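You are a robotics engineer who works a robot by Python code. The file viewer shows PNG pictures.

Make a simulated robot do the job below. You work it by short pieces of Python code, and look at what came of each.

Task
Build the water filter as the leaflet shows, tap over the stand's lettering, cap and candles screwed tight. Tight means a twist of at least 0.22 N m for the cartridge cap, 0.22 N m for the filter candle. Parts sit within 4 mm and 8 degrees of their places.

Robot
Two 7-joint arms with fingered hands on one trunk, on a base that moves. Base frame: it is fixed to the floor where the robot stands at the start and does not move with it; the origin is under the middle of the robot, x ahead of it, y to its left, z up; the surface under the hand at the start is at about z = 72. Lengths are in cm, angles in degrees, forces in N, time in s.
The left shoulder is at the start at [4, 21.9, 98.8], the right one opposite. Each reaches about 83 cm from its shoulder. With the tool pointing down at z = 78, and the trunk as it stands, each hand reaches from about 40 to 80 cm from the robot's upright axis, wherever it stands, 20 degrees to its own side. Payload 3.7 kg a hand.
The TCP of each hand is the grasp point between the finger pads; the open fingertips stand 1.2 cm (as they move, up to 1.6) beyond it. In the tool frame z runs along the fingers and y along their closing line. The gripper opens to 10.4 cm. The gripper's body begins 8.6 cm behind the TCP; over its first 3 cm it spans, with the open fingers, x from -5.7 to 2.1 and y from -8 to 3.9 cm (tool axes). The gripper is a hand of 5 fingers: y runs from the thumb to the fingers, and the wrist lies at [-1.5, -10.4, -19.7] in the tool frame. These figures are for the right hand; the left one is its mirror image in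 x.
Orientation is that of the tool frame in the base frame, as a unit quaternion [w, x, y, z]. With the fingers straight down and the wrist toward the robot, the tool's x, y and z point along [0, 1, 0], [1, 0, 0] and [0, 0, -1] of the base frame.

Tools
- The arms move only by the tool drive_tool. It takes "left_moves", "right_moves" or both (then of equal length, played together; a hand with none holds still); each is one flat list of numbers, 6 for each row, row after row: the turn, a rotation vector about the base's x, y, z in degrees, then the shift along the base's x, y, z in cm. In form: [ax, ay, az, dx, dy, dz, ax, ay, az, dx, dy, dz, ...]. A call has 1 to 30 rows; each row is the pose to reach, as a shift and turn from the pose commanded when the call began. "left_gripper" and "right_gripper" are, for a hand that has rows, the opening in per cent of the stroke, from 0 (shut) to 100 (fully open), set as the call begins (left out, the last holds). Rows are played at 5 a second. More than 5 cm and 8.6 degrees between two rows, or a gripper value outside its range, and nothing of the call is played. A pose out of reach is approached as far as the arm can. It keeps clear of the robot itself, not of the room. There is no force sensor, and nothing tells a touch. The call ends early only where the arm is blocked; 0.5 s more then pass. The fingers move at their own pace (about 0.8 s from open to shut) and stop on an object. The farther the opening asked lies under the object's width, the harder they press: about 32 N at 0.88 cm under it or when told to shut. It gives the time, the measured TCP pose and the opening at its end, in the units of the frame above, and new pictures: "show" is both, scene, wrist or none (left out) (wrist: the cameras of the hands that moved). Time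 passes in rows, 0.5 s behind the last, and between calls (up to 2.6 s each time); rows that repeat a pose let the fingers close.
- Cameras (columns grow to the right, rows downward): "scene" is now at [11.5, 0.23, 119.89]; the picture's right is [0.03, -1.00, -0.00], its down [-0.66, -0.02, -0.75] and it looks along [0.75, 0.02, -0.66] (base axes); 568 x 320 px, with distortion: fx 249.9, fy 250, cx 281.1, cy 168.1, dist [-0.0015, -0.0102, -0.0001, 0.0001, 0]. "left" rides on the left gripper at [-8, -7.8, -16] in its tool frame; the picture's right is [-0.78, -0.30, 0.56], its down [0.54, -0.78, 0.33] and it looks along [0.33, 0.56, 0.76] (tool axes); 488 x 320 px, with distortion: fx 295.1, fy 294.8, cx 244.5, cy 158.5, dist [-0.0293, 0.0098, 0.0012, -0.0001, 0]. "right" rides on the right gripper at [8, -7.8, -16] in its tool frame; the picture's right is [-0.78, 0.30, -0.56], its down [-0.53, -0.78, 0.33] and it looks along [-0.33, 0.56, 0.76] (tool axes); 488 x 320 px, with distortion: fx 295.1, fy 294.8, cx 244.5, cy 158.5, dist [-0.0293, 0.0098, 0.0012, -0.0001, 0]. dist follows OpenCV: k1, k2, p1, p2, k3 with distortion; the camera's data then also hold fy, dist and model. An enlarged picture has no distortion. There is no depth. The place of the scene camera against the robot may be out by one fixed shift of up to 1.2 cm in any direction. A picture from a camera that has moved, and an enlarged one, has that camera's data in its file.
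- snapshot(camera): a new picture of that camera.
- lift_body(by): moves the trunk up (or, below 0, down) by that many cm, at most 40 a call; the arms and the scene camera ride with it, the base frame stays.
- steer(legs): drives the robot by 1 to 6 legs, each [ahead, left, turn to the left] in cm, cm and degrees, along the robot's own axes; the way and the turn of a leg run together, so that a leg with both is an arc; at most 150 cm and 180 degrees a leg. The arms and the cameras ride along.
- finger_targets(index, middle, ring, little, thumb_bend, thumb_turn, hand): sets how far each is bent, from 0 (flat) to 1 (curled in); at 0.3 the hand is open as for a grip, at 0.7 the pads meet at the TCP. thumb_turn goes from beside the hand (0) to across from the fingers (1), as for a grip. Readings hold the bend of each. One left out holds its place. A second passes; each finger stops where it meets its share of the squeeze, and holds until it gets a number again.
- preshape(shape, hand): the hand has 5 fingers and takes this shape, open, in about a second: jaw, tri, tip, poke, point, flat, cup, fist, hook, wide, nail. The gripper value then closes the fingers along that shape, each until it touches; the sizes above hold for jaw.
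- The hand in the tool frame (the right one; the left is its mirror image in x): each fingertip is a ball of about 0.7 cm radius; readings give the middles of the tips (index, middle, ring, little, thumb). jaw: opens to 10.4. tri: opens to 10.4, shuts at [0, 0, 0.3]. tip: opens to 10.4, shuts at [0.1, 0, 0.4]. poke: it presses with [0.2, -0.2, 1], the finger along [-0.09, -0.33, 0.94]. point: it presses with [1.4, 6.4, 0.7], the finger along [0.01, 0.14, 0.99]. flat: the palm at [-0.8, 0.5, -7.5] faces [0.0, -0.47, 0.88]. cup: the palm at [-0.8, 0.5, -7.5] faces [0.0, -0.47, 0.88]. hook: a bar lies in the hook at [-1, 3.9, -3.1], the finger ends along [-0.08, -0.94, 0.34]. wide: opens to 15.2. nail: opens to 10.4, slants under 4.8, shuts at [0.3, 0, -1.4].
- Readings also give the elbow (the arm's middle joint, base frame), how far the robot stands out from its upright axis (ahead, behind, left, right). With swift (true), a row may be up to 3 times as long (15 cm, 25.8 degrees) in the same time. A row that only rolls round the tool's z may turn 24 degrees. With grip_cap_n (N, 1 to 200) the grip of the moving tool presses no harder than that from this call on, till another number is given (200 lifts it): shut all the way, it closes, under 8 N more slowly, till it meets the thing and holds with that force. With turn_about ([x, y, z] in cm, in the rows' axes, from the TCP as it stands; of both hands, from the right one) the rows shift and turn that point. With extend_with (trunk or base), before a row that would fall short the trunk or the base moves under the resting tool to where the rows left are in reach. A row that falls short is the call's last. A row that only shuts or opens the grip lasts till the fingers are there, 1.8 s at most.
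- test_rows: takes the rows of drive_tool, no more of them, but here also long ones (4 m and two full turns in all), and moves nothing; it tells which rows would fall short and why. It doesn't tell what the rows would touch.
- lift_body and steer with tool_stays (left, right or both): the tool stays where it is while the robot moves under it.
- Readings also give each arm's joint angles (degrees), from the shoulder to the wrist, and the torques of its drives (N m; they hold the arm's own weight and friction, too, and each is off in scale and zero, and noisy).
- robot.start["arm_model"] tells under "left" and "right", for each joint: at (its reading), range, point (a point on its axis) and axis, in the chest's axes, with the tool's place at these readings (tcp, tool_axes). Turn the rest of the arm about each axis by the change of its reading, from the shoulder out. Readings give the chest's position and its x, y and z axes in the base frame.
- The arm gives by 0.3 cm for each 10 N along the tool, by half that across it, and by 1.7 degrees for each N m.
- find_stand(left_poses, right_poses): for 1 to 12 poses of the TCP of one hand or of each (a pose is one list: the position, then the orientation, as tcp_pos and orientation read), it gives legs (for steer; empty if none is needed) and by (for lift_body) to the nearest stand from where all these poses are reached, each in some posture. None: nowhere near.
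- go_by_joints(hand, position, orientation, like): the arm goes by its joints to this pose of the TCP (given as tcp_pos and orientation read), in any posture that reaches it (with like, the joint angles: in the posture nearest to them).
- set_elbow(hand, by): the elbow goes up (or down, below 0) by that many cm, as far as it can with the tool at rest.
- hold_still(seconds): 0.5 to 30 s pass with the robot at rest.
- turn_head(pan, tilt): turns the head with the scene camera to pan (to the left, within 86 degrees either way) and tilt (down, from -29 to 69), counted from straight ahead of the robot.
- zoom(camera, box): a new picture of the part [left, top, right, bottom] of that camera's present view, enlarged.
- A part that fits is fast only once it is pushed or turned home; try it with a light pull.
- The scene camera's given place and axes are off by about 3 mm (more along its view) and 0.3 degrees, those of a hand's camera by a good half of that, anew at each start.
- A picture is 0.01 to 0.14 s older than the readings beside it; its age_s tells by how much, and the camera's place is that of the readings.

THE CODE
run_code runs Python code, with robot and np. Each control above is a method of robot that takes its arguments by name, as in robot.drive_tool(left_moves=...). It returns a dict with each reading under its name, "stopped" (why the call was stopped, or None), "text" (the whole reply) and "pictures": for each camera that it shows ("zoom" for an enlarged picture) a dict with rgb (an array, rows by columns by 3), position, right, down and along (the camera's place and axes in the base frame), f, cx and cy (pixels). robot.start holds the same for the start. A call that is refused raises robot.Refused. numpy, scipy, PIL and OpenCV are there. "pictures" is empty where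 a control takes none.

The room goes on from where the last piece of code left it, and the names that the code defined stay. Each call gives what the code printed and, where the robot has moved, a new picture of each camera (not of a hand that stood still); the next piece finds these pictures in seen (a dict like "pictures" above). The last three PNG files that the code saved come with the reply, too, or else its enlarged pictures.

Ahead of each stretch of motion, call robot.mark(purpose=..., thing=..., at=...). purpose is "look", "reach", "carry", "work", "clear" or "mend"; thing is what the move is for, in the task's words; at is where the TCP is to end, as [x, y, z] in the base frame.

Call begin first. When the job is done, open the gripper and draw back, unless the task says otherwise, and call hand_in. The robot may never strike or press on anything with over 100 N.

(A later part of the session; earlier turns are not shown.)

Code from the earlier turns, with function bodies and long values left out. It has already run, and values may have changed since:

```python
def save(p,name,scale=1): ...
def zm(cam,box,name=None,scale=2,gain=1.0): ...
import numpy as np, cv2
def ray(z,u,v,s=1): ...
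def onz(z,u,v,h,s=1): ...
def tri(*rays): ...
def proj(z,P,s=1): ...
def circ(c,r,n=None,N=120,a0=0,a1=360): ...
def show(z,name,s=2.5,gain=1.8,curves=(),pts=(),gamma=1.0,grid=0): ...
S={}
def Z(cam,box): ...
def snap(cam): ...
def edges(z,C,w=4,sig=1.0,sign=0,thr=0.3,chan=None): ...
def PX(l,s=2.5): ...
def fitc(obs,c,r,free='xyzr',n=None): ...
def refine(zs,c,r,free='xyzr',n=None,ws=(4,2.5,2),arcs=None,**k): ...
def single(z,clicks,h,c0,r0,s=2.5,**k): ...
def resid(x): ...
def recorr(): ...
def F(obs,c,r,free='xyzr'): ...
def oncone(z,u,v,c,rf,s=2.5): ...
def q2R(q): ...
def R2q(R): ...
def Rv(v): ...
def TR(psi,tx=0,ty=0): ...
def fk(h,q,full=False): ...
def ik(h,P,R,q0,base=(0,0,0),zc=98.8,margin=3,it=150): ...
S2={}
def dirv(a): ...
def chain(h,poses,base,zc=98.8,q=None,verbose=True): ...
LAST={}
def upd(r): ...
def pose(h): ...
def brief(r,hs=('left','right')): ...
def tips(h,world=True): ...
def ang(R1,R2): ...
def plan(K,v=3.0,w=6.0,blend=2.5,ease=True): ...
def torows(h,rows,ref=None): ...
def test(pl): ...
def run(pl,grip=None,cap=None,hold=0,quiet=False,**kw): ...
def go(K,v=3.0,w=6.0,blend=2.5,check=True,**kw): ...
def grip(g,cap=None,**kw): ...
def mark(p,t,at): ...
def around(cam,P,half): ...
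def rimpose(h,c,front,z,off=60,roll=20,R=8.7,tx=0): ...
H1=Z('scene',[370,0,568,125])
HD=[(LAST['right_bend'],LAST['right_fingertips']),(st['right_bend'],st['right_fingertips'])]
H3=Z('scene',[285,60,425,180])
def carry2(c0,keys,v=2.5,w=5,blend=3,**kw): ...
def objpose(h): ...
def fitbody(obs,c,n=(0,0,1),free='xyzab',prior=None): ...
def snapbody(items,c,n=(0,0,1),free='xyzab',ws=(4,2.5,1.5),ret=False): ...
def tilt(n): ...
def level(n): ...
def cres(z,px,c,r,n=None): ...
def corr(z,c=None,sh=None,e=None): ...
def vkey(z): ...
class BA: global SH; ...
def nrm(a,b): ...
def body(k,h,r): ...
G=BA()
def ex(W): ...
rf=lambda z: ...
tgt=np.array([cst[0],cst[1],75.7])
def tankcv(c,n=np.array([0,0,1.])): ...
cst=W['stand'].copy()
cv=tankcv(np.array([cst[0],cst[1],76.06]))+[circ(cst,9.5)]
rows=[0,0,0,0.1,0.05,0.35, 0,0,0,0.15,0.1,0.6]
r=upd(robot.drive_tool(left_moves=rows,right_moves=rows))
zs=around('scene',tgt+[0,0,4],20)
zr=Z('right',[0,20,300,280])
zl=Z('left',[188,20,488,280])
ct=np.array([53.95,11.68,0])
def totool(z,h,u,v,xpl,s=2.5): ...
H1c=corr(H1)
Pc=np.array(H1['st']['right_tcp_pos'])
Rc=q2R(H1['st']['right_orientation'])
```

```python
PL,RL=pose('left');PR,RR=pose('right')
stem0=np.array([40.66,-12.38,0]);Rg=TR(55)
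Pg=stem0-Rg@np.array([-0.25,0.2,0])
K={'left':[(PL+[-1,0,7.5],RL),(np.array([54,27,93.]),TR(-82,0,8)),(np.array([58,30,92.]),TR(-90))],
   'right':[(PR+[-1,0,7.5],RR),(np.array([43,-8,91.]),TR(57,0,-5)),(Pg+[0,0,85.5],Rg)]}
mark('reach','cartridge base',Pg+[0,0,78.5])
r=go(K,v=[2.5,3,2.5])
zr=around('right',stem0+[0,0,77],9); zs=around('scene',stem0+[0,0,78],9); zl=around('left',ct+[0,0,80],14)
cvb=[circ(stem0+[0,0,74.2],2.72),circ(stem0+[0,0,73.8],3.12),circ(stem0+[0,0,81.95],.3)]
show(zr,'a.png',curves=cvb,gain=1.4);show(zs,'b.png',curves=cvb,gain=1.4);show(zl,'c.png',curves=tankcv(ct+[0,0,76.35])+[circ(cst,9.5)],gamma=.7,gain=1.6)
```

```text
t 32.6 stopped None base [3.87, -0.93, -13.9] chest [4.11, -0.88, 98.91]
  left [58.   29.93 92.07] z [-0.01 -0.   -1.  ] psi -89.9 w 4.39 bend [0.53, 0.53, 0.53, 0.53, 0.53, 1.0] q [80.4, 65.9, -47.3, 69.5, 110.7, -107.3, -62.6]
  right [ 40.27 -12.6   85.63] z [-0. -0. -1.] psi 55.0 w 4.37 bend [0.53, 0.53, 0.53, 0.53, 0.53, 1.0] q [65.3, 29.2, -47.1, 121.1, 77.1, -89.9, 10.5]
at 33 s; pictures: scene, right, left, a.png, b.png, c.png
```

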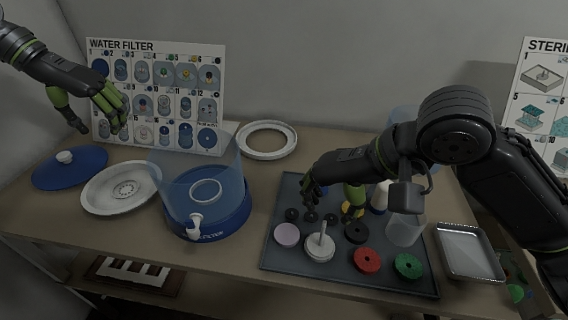

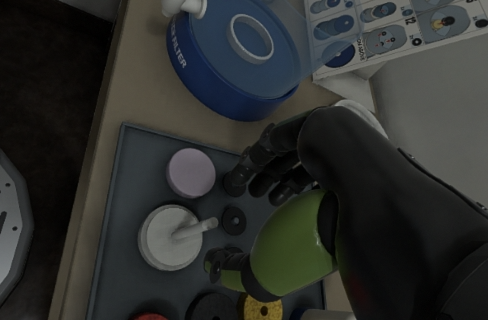

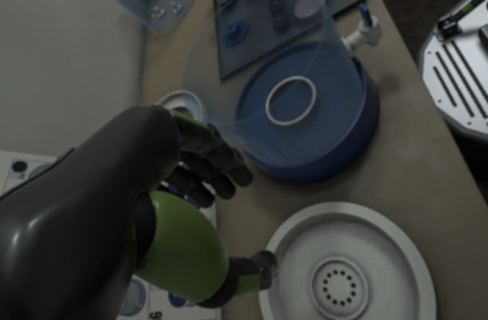

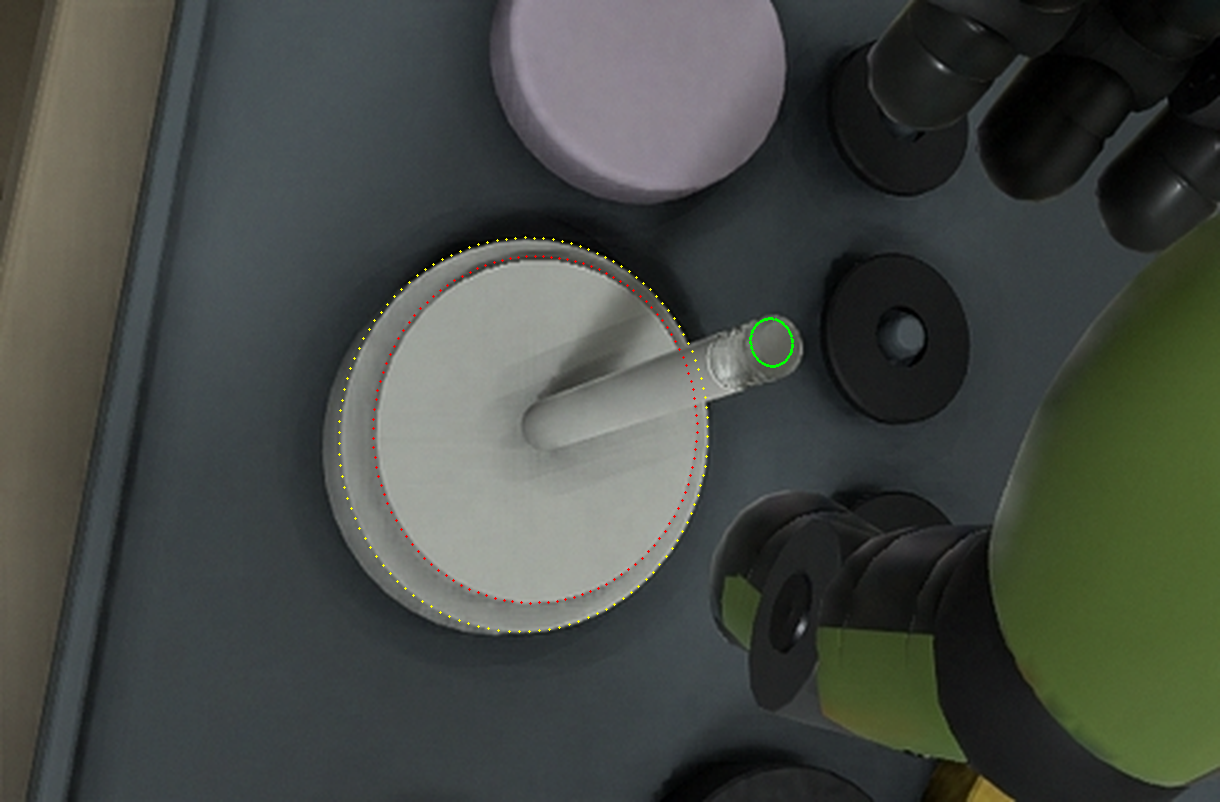

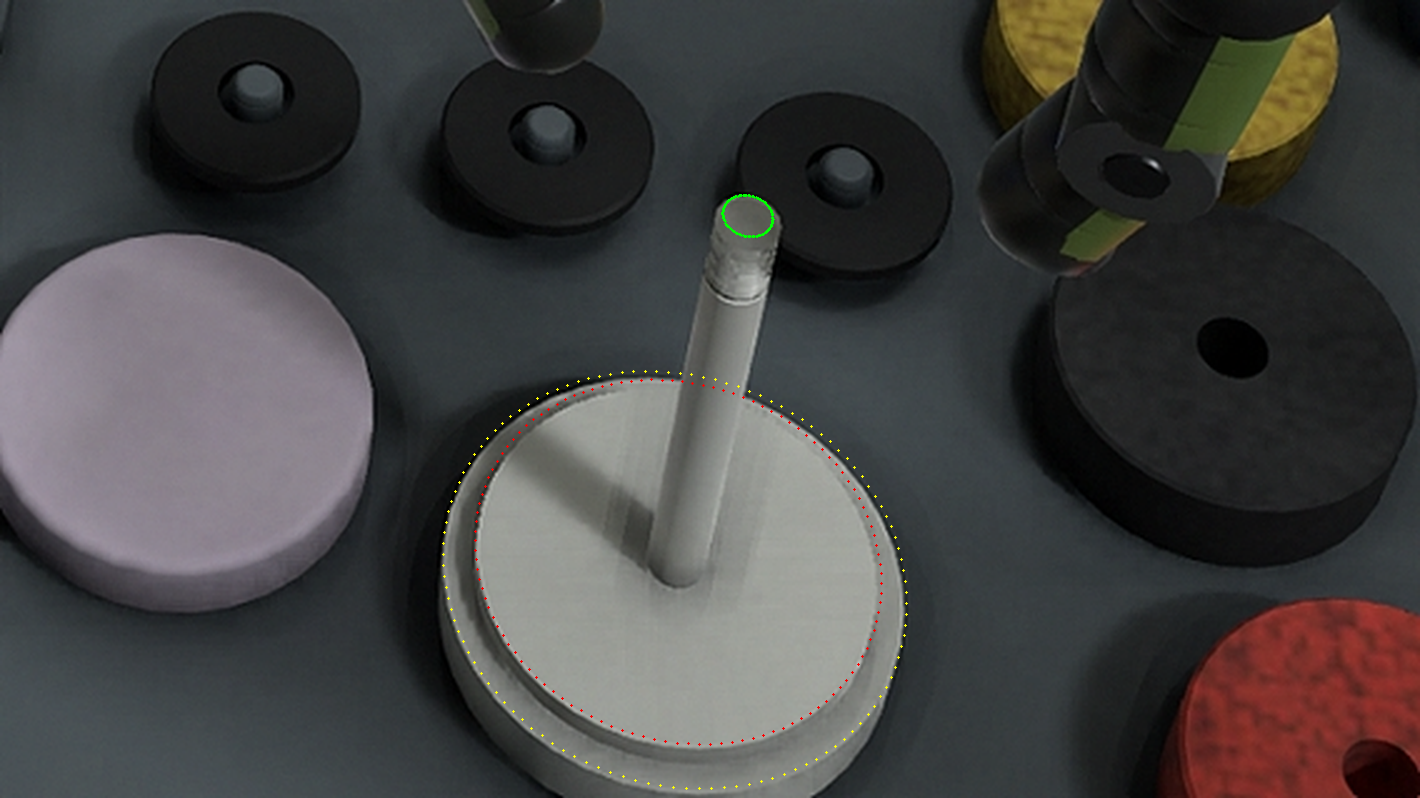

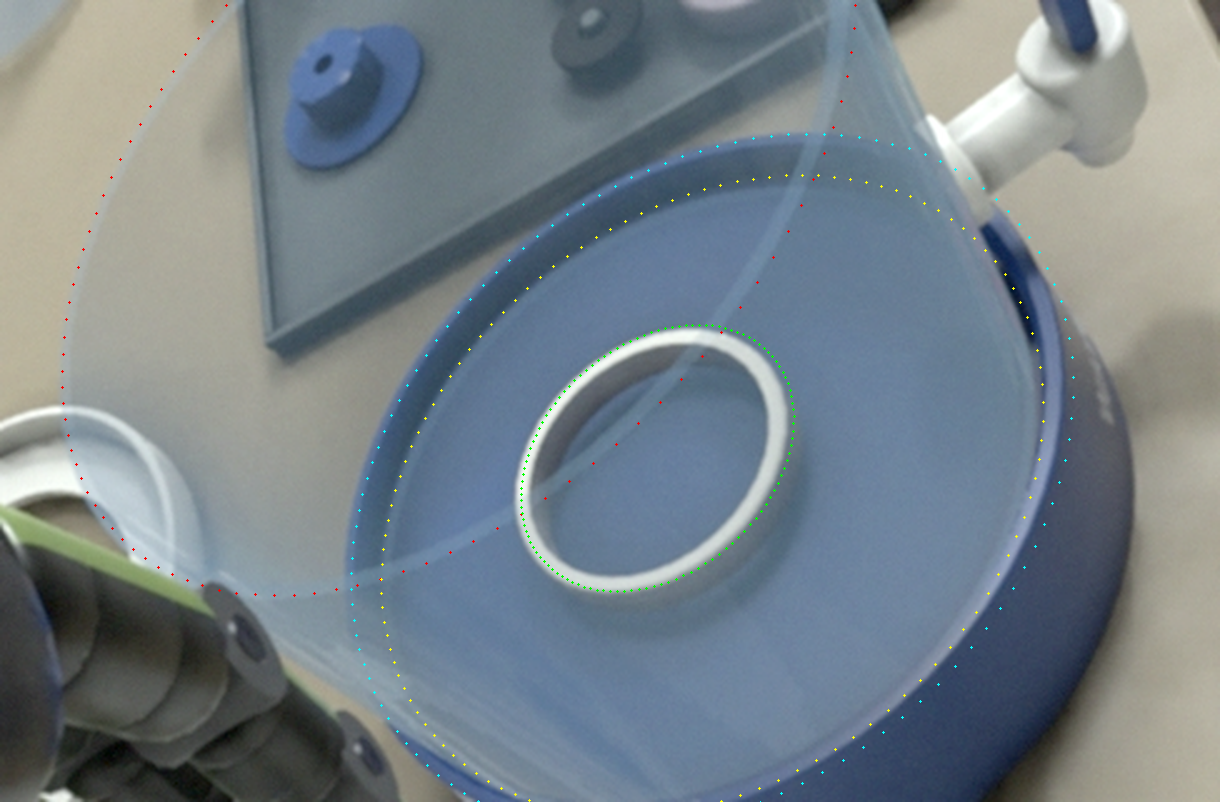

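```python
zl_t=zl; zs_t=around('scene',ct+[0,0,81],20); zr_t=Z('right',[150,0,340,125])
fl=snap('left'); print('base front',[onz(fl,u,v,h) for u,v in [(418,70),(430,40),(445,122)] for h in (10,25)])
G.ci(zl_t,[(515,500),(545,415),(620,347),(700,327),(770,362),(787,425),(750,510),(680,572),(610,591),(545,565)],body('lt2','th','tr'),name='ring3')
G.ci(zl_t,[(60,400),(85,225),(170,70),(100,500),(180,578),(400,572),(550,490),(690,365),(790,210),(850,30)],body('lt2','tH','tR'),name='rim3')
G.ci(zl_t,[(345,570),(375,430),(470,290),(600,190),(790,131),(1040,270),(1061,380),(1040,520),(960,650),(820,770)],body('stand',0,'st_r'),name='stand3')
G.ci(zl_t,[(1100,370),(1135,490),(1110,620),(1050,735)],body('stand','st_hb','st_rb'),name='standb3')
G.pt(zl_t,(323,64),'cap');G.pt(zl_t,(267,345),'c1',sig=1.5)
cvv=tankcv(ct+[0,0,76.35])+[circ(cst,9.5)]
show(zs_t,'a.png',curves=cvv,gamma=.7,gain=1.6);show(zr_t,'b.png',curves=cvv,gamma=.7,gain=1.6)
```

```text
base front [array([ 20.81, -23.38,  10.  ]), array([ 25.29, -14.09,  25.  ]), array([ 11.58, -30.91,  10.  ]), array([ 17.48, -20.46,  25.  ]), array([25.75, -2.5 , 10.  ]), array([29.48,  3.6 , 25.  ])]
at 33 s; pictures: a.png, b.png
```

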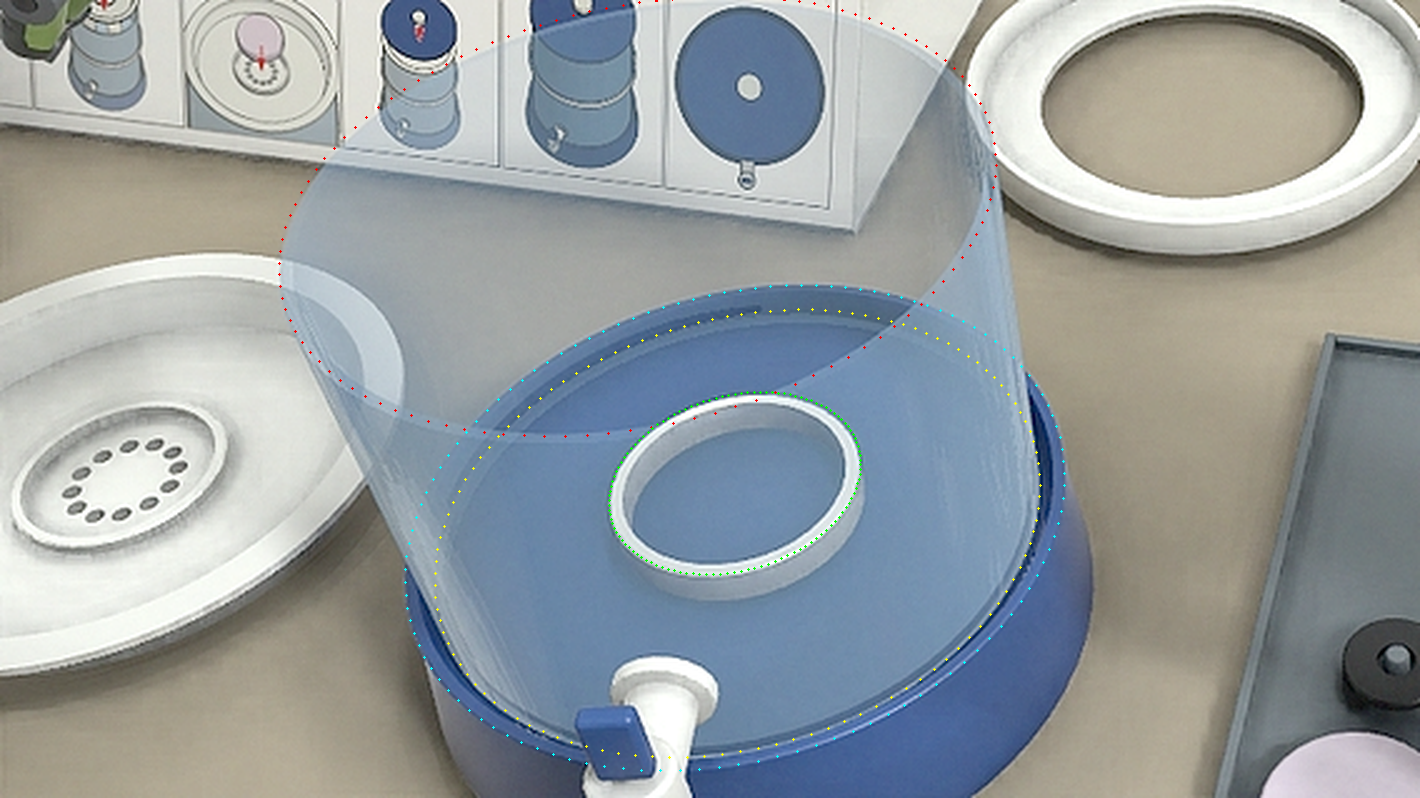

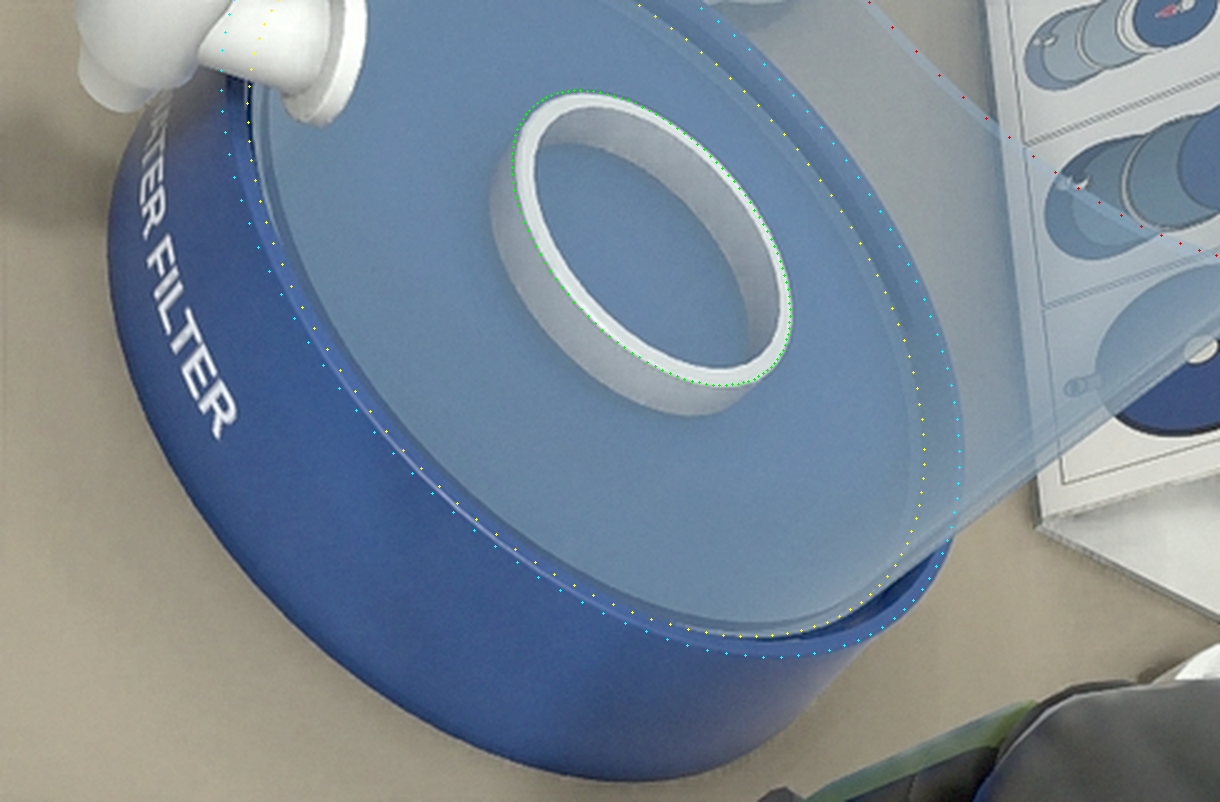

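```python
def auto(z,fn,V,arcs=((0,360),),w=2,n=14,**k):
    c,r,nn=fn(V) if not isinstance(fn,str) else (V[fn][:3],V[fn][3],None)
    zz=G.view(z)
    px=np.concatenate([edges(zz,circ(c,r,nn,N=max(6,int((a1-a0)/5)),a0=a0,a1=a1),w=w,**k) for a0,a1 in arcs])
    return px
for z in (zs_t,zr_t):
    G.ci(z,auto(z,body('lt2','th','tr'),G.V,w=1.5,arcs=[(-80,80)]),body('lt2','th','tr'),sc=1,name='ring3')
G.ci(zs_t,[(611,510),(650,560),(710,575),(800,548),(850,500)],body('lt2','th','tr'),name='ring3')
G.ci(zr_t,[(514,160),(550,265),(630,350),(720,386),(770,372)],body('lt2','th','tr'),name='ring3')
G.ci(zs_t,[(278,265),(310,360),(420,422),(560,438),(780,392),(930,300),(996,170),(950,60),(850,14),(560,25),(400,95)],body('lt2','tH','tR'),name='rim3')
G.ci(zs_t,[(405,590),(430,670),(520,745),(760,765),(950,680),(1066,480),(800,284),(640,312)],body('stand',0,'st_r'),name='stand3')
G.ci(zs_t,[(1093,590),(1050,715),(980,788),(450,770)],body('stand','st_hb','st_rb'),name='standb3')
G.ci(zr_t,[(107,240),(145,410),(260,590),(420,718),(620,781),(750,750)],body('stand','st_hb','st_rb'),name='standb3')
G.ci(zr_t,[(780,658),(900,622),(952,540),(963,440),(920,265),(820,100),(225,150),(300,335)],body('stand',0,'st_r'),name='stand3')
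G.var('cb0',[40.66,-12.38,74.2]);G.var('cb_r',2.7);G.var('cb_R',3.1);G.var('cb_hf',-.4);G.var('cb_hb',-1.5);G.var('cb_hs',7.75)
G.ci(zr,[(377,440),(420,320),(535,260),(650,310),(698,440),(650,555),(535,602),(420,555)],body('cb0',0,'cb_r'),name='cb')
G.ci(zs,[(477,545),(520,430),(650,380),(810,445),(880,590),(830,700),(700,744),(540,675)],body('cb0',0,'cb_r'),name='cb')
G.ci(zr,[(530,239),(640,280),(708,440),(660,570),(341,440)],body('cb0','cb_hf','cb_R'),name='cbf')
G.ci(zs,[(444,545),(490,430),(905,610),(850,740),(700,788),(520,712)],body('cb0','cb_hf','cb_R'),name='cbf')
G.ci(zr,[(322,450),(360,565),(480,634)],body('cb0','cb_hb','cb_R'),name='cbb')
G.ci(S['t1'],[(547,560),(610,690),(770,754),(880,715)],body('cb0','cb_hb','cb_R'),name='cbb')
G.ci(S['t1'],[(583,500),(620,425),(715,389),(850,440),(920,570),(880,660),(790,685),(640,625)],body('cb0',0,'cb_r'),name='cb')
top=lambda V:V['cb0']+[0,0,V['cb_hs'][0]]
G.pt(zr,(775,346),top);G.pt(zs,(748,216),top);G.pt(S['t1'],(841,230),top);G.pt(S2['a'],(821,145),top);G.pt(zs,(1233,348),'blk')
W=G.solve(extra=ex,verbose=False)
for k in('stand','lt0','lt2','tH','th','cb0','cb_r','cb_R','cb_hf','cb_hb','cb_hs','yel','grn','mscene','mleft','mright','sh'):print(k,W[k],G.sd[k])
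print(sorted(G.res,key=lambda a:-a[2])[:6])
stem0=W['cb0']*[1,1,0]; Pg=stem0-Rg@np.array([-0.25,0.2,0]); print(Pg)
r=go({'right':[(Pg+[0,0,83],Rg),(Pg+[0,0,78.6],Rg)]},v=1.8,grip={'right':25})
zr=around('right',stem0+[0,0,78],7); zs=around('scene',stem0+[0,0,78],7)
show(zr,'a.png',pts=list(tips('right'))+[stem0+[0,0,78.25]],gain=1.6,gamma=.8);show(zs,'b.png',pts=list(tips('right'))+[stem0+[0,0,78.25]],gain=1.6,gamma=.8)
P,R=pose('right');print(R.T@(stem0+[0,0,78.25]-P),LAST['right_fingertips'])
```

```text
stand [53.81 11.54 76.9 ] [0.06 0.05 0.09]
lt0 [ 73.85 -24.48  72.1 ] [0.08 0.07 0.09]
lt2 [53.93 11.63 76.33 -0.27  0.11] [0.06 0.05 0.09 0.09 0.08]
tH [12.32] [0.03]
th [1.29] [0.03]
cb0 [ 40.67 -12.43  74.09] [0.07 0.05 0.12]
cb_r [2.7] [0.01]
cb_R [3.12] [0.01]
cb_hf [-0.34] [0.03]
cb_hb [-1.4] [0.05]
cb_hs [7.83] [0.03]
yel [ 49.13 -21.58  74.13] [0.07 0.05 0.11]
grn [ 35.18 -28.42  74.1 ] [0.07 0.06 0.11]
mscene [ 0.24  0.24 -0.06  0.19  0.17 -0.13] [0.17 0.12 0.16 0.07 0.07 0.07]
mleft [ 0.15 -0.14  0.2   0.06  0.18  0.03] [0.07 0.07 0.08 0.08 0.07 0.08]
mright [ 0.2  -0.03  0.11 -0.   -0.12  0.09] [0.07 0.06 0.08 0.07 0.06 0.07]
sh [-0.12 -0.33 -0.03] [0.15 0.18 0.18]
[('scene', 'standb2', 2.3426405441698357), ('right', 'stand3', 2.1516730671107283), ('right', 'stand2', 1.8707212783037426), ('left', 'standb3', 1.8624290847864005), ('scene', 'stf', 1.811272055526478), ('right', 'stand', 1.7573180652346119)]
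[ 40.35 -12.45   0.  ]
t 34.2 stopped None base [3.87, -0.94, -13.9] chest [4.1, -0.87, 98.9]
  right [ 40.24 -12.49  78.56] z [-0. -0. -1.] psi 55.0 w 2.57 bend [0.6, 0.6, 0.6, 0.59, 0.6, 1.0] q [56.2, 31.7, -51.6, 122.4, 69.0, -83.1, 6.6]
[-0.32  0.3   0.31] [[0.6, 2.02, 0.4], [-1.14, 2.04, 0.46], [-2.64, 2.08, 0.03], [-4.15, 2.35, -1.17], [0.03, -2.1, 0.27]]
at 34 s; pictures: scene, right, a.png, b.png
```

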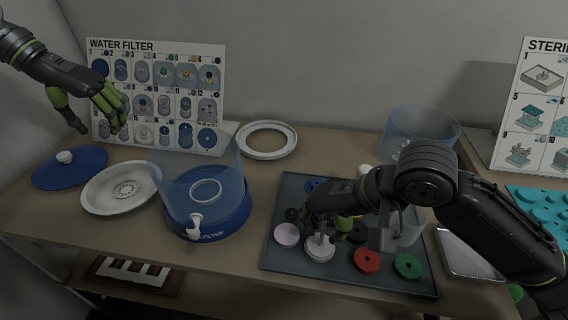

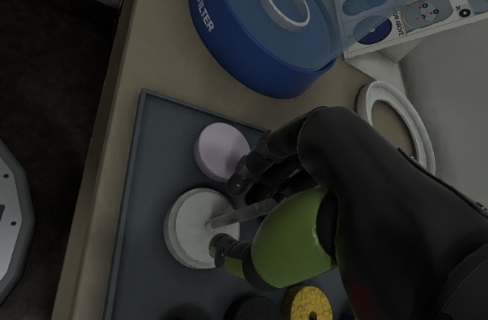

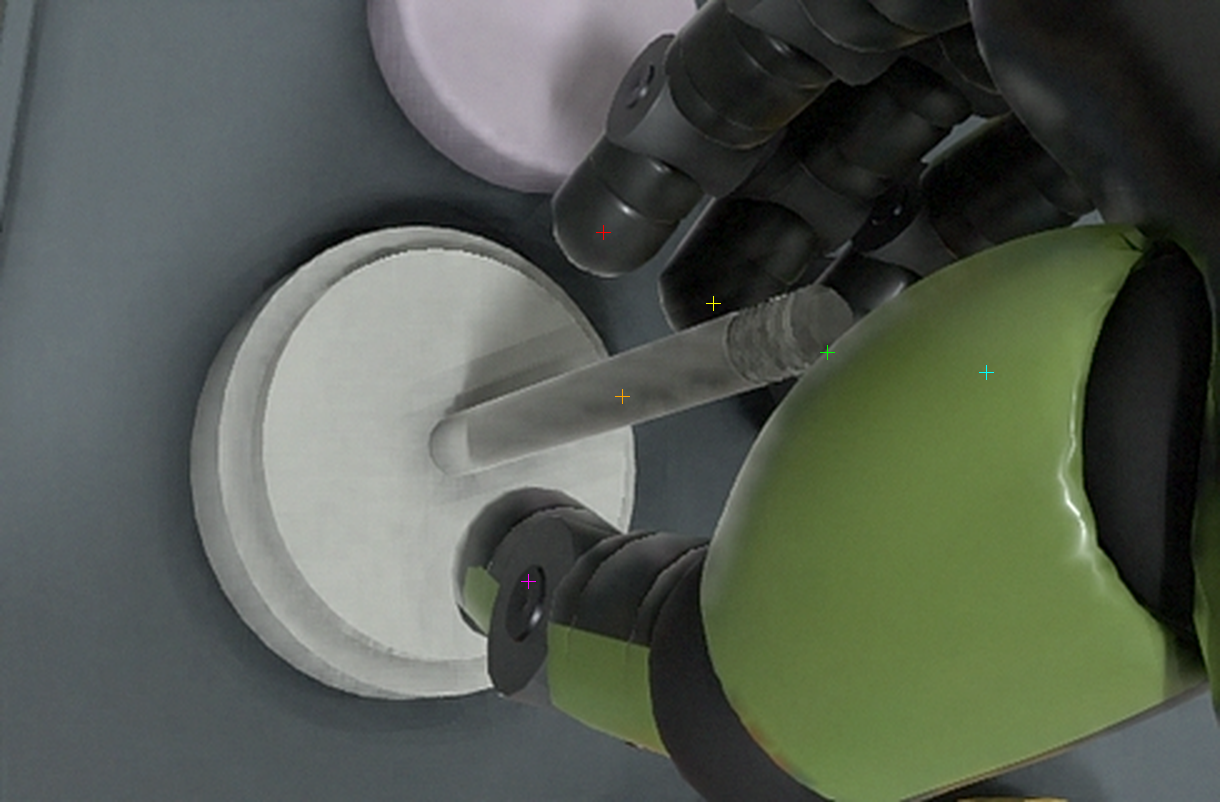

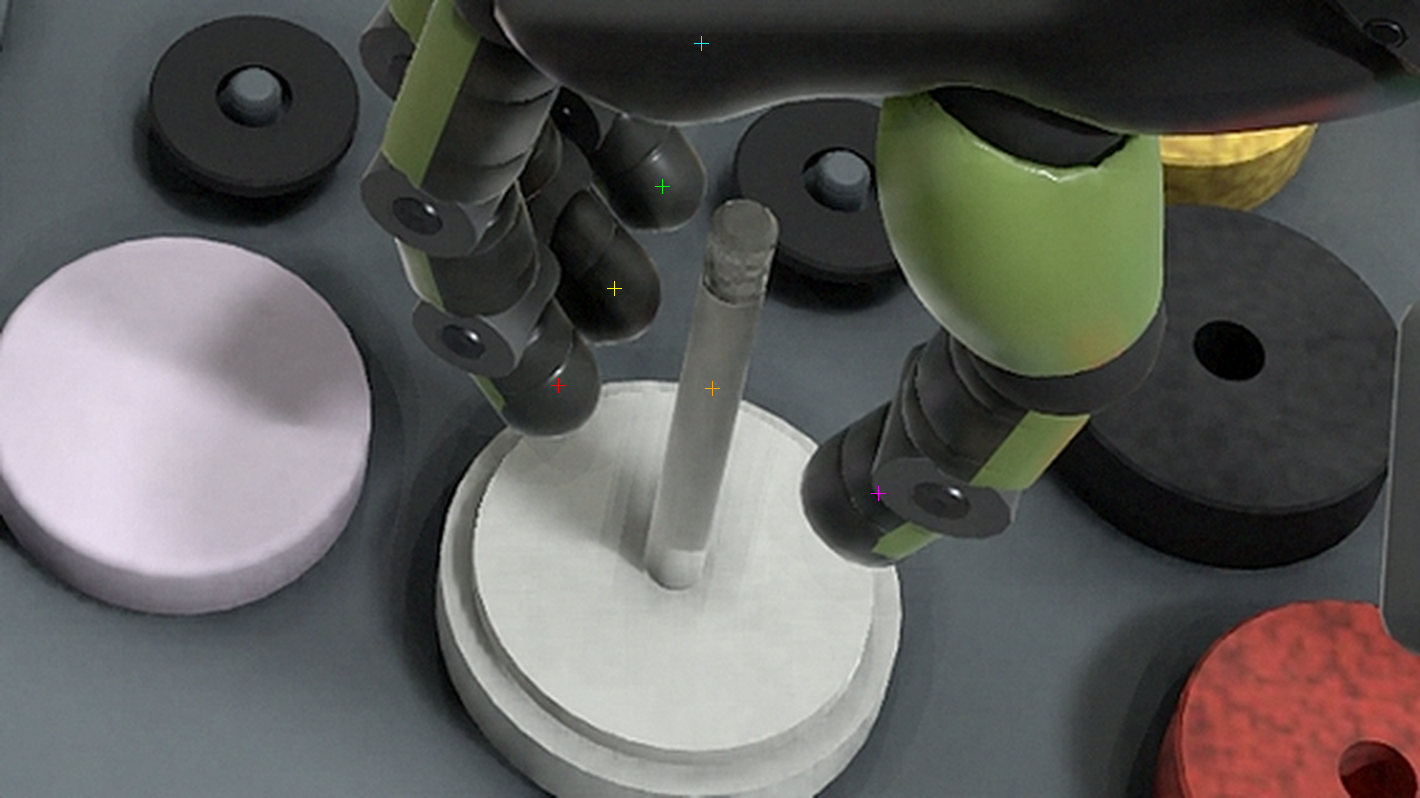

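```python
mark('reach','cartridge base',pose('right')[0])
grip({'right':0},cap=14); print(LAST['right_fingertips'])
def cbcv(c,n=np.array([0,0,1.])): return [circ(c,2.7,n),circ(c-.34*n,3.12,n),circ(c+7.83*n,.3,n),circ(c-1.42*n,3.12,n,a0=120,a1=240)]
zr=around('right',stem0+[0,0,77],7); zs=around('scene',stem0+[0,0,77.5],8)
show(zr,'a.png',curves=cbcv(W['cb0']),gain=1.6,gamma=.8);show(zs,'b.png',curves=cbcv(W['cb0']),gain=1.6,gamma=.8)
```

```text
t 35.7 stopped None base [3.87, -0.94, -13.9] chest [4.1, -0.87, 98.9]
  right [ 40.24 -12.44  78.53] z [-0. -0. -1.] psi 55.1 w 0.0 bend [0.7, 0.7, 0.71, 0.71, 0.7, 1.0] q [56.1, 31.6, -51.6, 122.5, 68.8, -83.1, 6.6]
[[0.65, 0.47, 0.44], [-1.13, 0.7, 0.39], [-2.7, 0.21, -0.04], [-4.2, 0.51, -1.19], [0.02, -0.9, 0.34]]
at 36 s; pictures: scene, right, a.png, b.png
```

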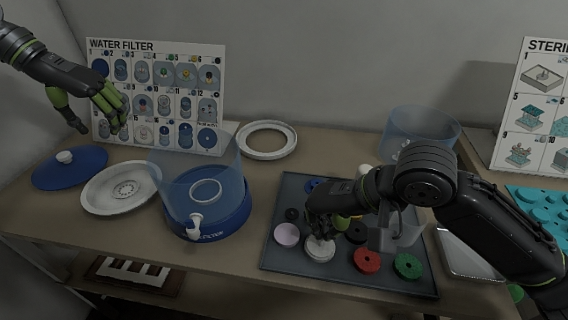

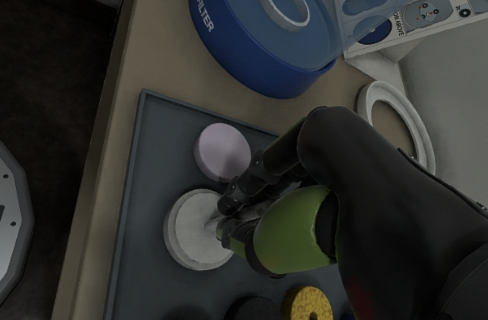

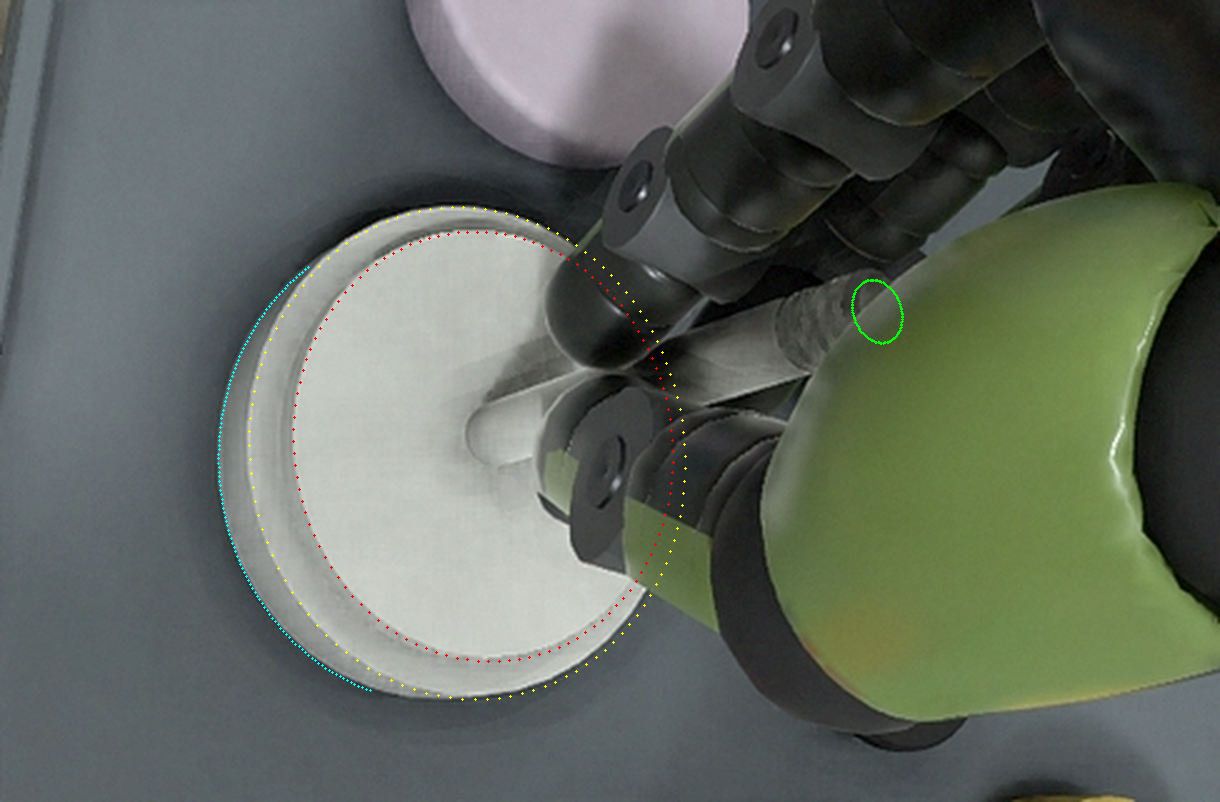

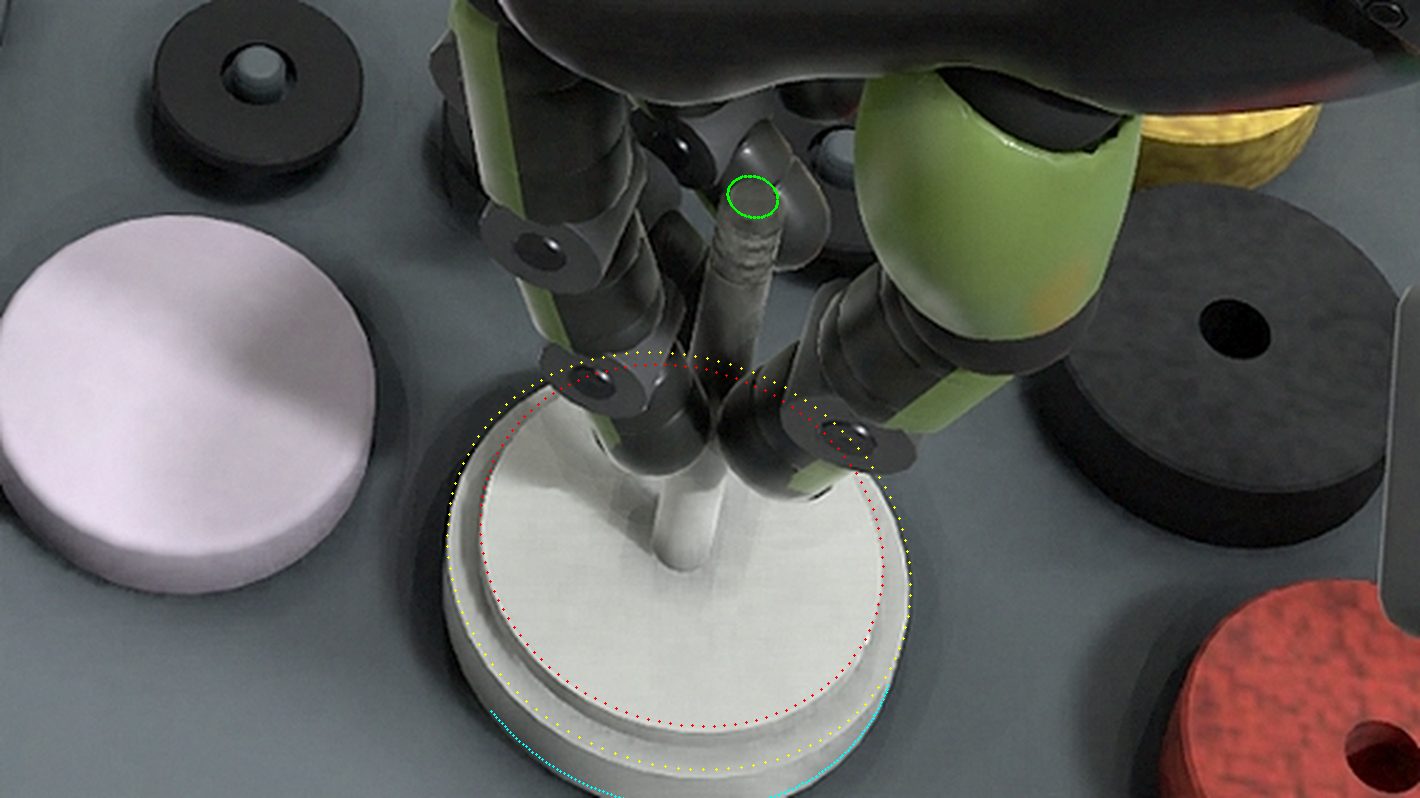

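```python
P,R=pose('right'); cb_rel=R.T@(W['cb0']-P)
mark('carry','cartridge base',P+[0,0,6])
r=go({'right':[(P+[0,0,2],R),(P+[1,1.5,6],R)]},v=[1.2,2.5]); print(LAST['right_fingertips'])
P,R=pose('right'); cb=P+R@cb_rel
zr=around('right',cb+[0,0,3],7); zs=around('scene',cb+[0,0,3],9)
show(zr,'a.png',curves=cbcv(cb),gain=1.6,gamma=.8);show(zs,'b.png',curves=cbcv(cb),gain=1.6,gamma=.8)
```

```text
t 37.3 stopped None base [3.87, -0.94, -13.9] chest [4.12, -0.85, 98.9]
  right [ 41.3  -10.94  84.49] z [-0. -0. -1.] psi 55.1 w 0.0 bend [0.7, 0.68, 0.71, 0.71, 0.7, 1.0] q [65.1, 26.2, -49.5, 119.0, 74.1, -88.9, 10.7]
[[0.62, 0.63, 0.38], [-1.18, 0.82, 0.46], [-2.67, 0.1, -0.05], [-4.2, 0.42, -1.23], [0.12, -0.31, 0.26]]
at 37 s; pictures: scene, right, a.png, b.png
```

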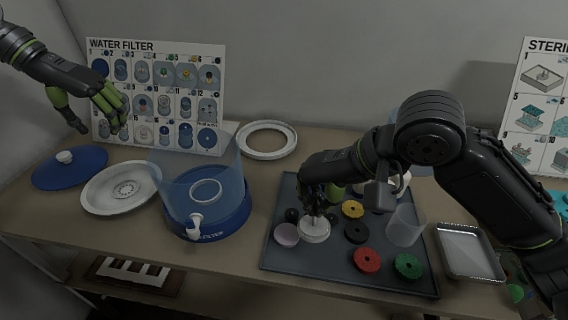

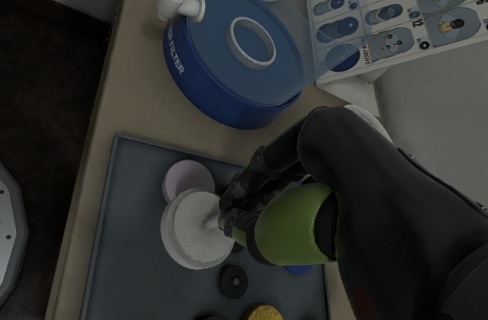

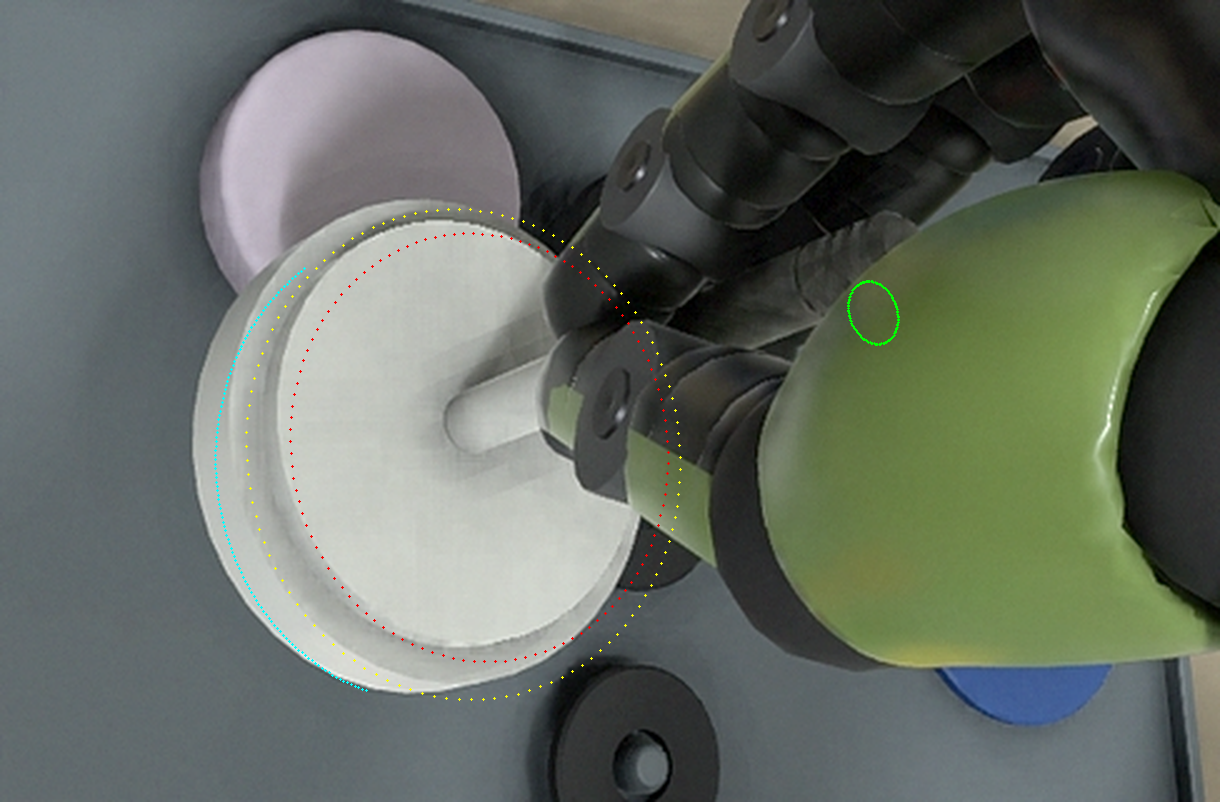

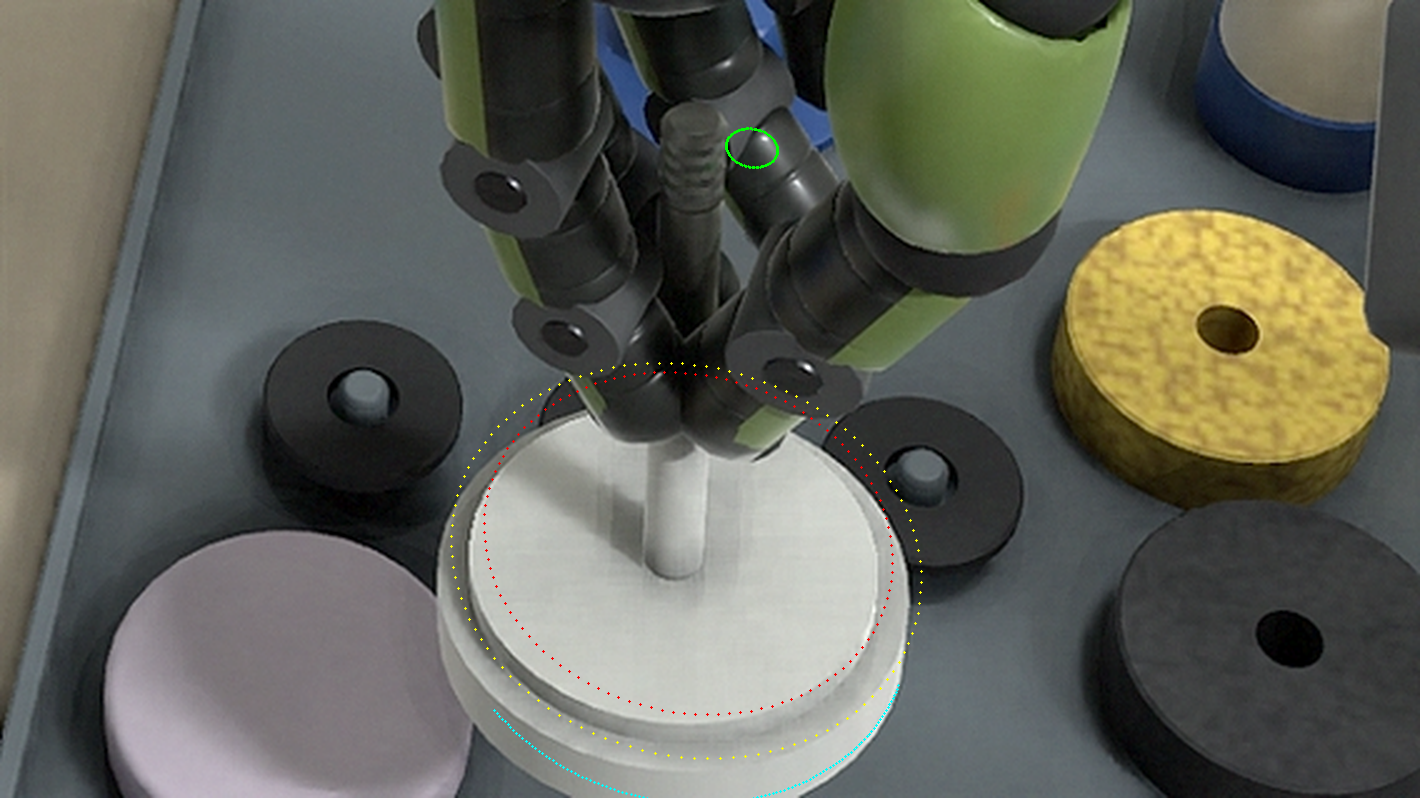

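```python
def local(setup,verbose=True,extra=None,**k):
    B=BA();setup(B);W=B.solve(mounts=False,verbose=verbose,extra=extra,**k);return B,W
def axpt(k,h): return lambda V:V[k][:3]+(nrm(*V[k][3:5]) if len(V[k])>=5 else np.array([0,0,1.]))*h
def su(B):
    B.var('b',list(cb)+[5,5])
    B.ci(zr,[(277,420),(320,290),(440,219),(520,235),(320,560),(460,646),(570,600)],body('b',0,2.7))
    B.ci(zs,[(470,545),(510,455),(530,665),(690,726),(820,685),(877,585),(840,475)],body('b',0,2.7))
    B.ci(zr,[(193,450),(225,320),(240,590),(330,672)],body('b',-1.42,3.12))
    B.ci(zr,[(420,199),(560,645),(620,570)],body('b',-.34,3.12))
    B.ci(zs,[(438,570),(480,465),(908,610),(870,490)],body('b',-.34,3.12))
    B.pt(zs,(692,122),axpt('b',7.83));B.pt(zr,(893,240),axpt('b',7.83),sig=2)
B,Wl=local(su)
P,R=pose('right');b=Wl['b'];nb=nrm(*b[3:]);print('in tool',R.T@(b[:3]-P),R.T@nb)
cb_rel=R.T@(b[:3]-P);cb_n=R.T@nb
```

```text
cost 29.1 n 41
  b [ 41.56 -10.66  79.87   5.78   2.59] +- [0.05 0.05 0.06 0.2  0.14]
  worst [('right', '<function axpt', 2.5), ('right', '<function body', 2.0), ('scene', '<function body', 1.0), ('right', '<function body', 0.6), ('right', '<function body', 0.5)]
in tool [-0.05  0.38  4.62] [-0.06  0.09 -0.99]
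at 37 s; pictures: none, as the robot has not moved
```

```python
ct=W['lt2'][:3].copy()
Rc=Rv([0,0,3])@level(nb)@R
def at(p,Rc,rel): return (np.array(p,float)-Rc@rel,Rc)
K=[at([44,-5,91],Rc,cb_rel),at([47.5,2.5,92.5],Rc,cb_rel),at([ct[0],ct[1],92.5],Rc,cb_rel),at([ct[0],ct[1],87],Rc,cb_rel),at([ct[0],ct[1],80.3],Rc,cb_rel)]
mark('carry','cartridge base',K[-1][0])
r=go({'right':K},v=[3,3,2.6,2.2,1.8],blend=2.5); print(LAST['right_fingertips'])
P,R=pose('right'); cb=P+R@cb_rel; nb=R@cb_n
zr=around('right',cb+[0,0,0],7); zs=around('scene',cb+[0,0,1],9); zl=around('left',cb,8)
cv=cbcv(cb,nb)+[circ(ct+[0,0,1.29],3.62)]
show(zr,'a.png',curves=cv,gain=1.6,gamma=.8);show(zs,'b.png',curves=cv,gain=1.6,gamma=.8);show(zl,'c.png',curves=cv,gain=1.6,gamma=.8)
```

```text
t 41.6 stopped None base [3.87, -0.94, -13.9] chest [4.12, -0.77, 98.61]
  right [53.02 11.17 84.9 ] z [ 0.09  0.05 -0.99] psi 57.8 w 0.0 bend [0.7, 0.71, 0.71, 0.71, 0.72, 1.0] q [96.6, -5.1, -88.4, 76.5, 84.3, -51.2, 13.2]
[[0.62, 0.63, 0.38], [-1.07, 0.37, 0.46], [-2.67, 0.1, -0.05], [-4.17, 0.33, -1.22], [0.18, 0.06, 0.15]]
at 42 s; pictures: scene, right, a.png, b.png, c.png
```

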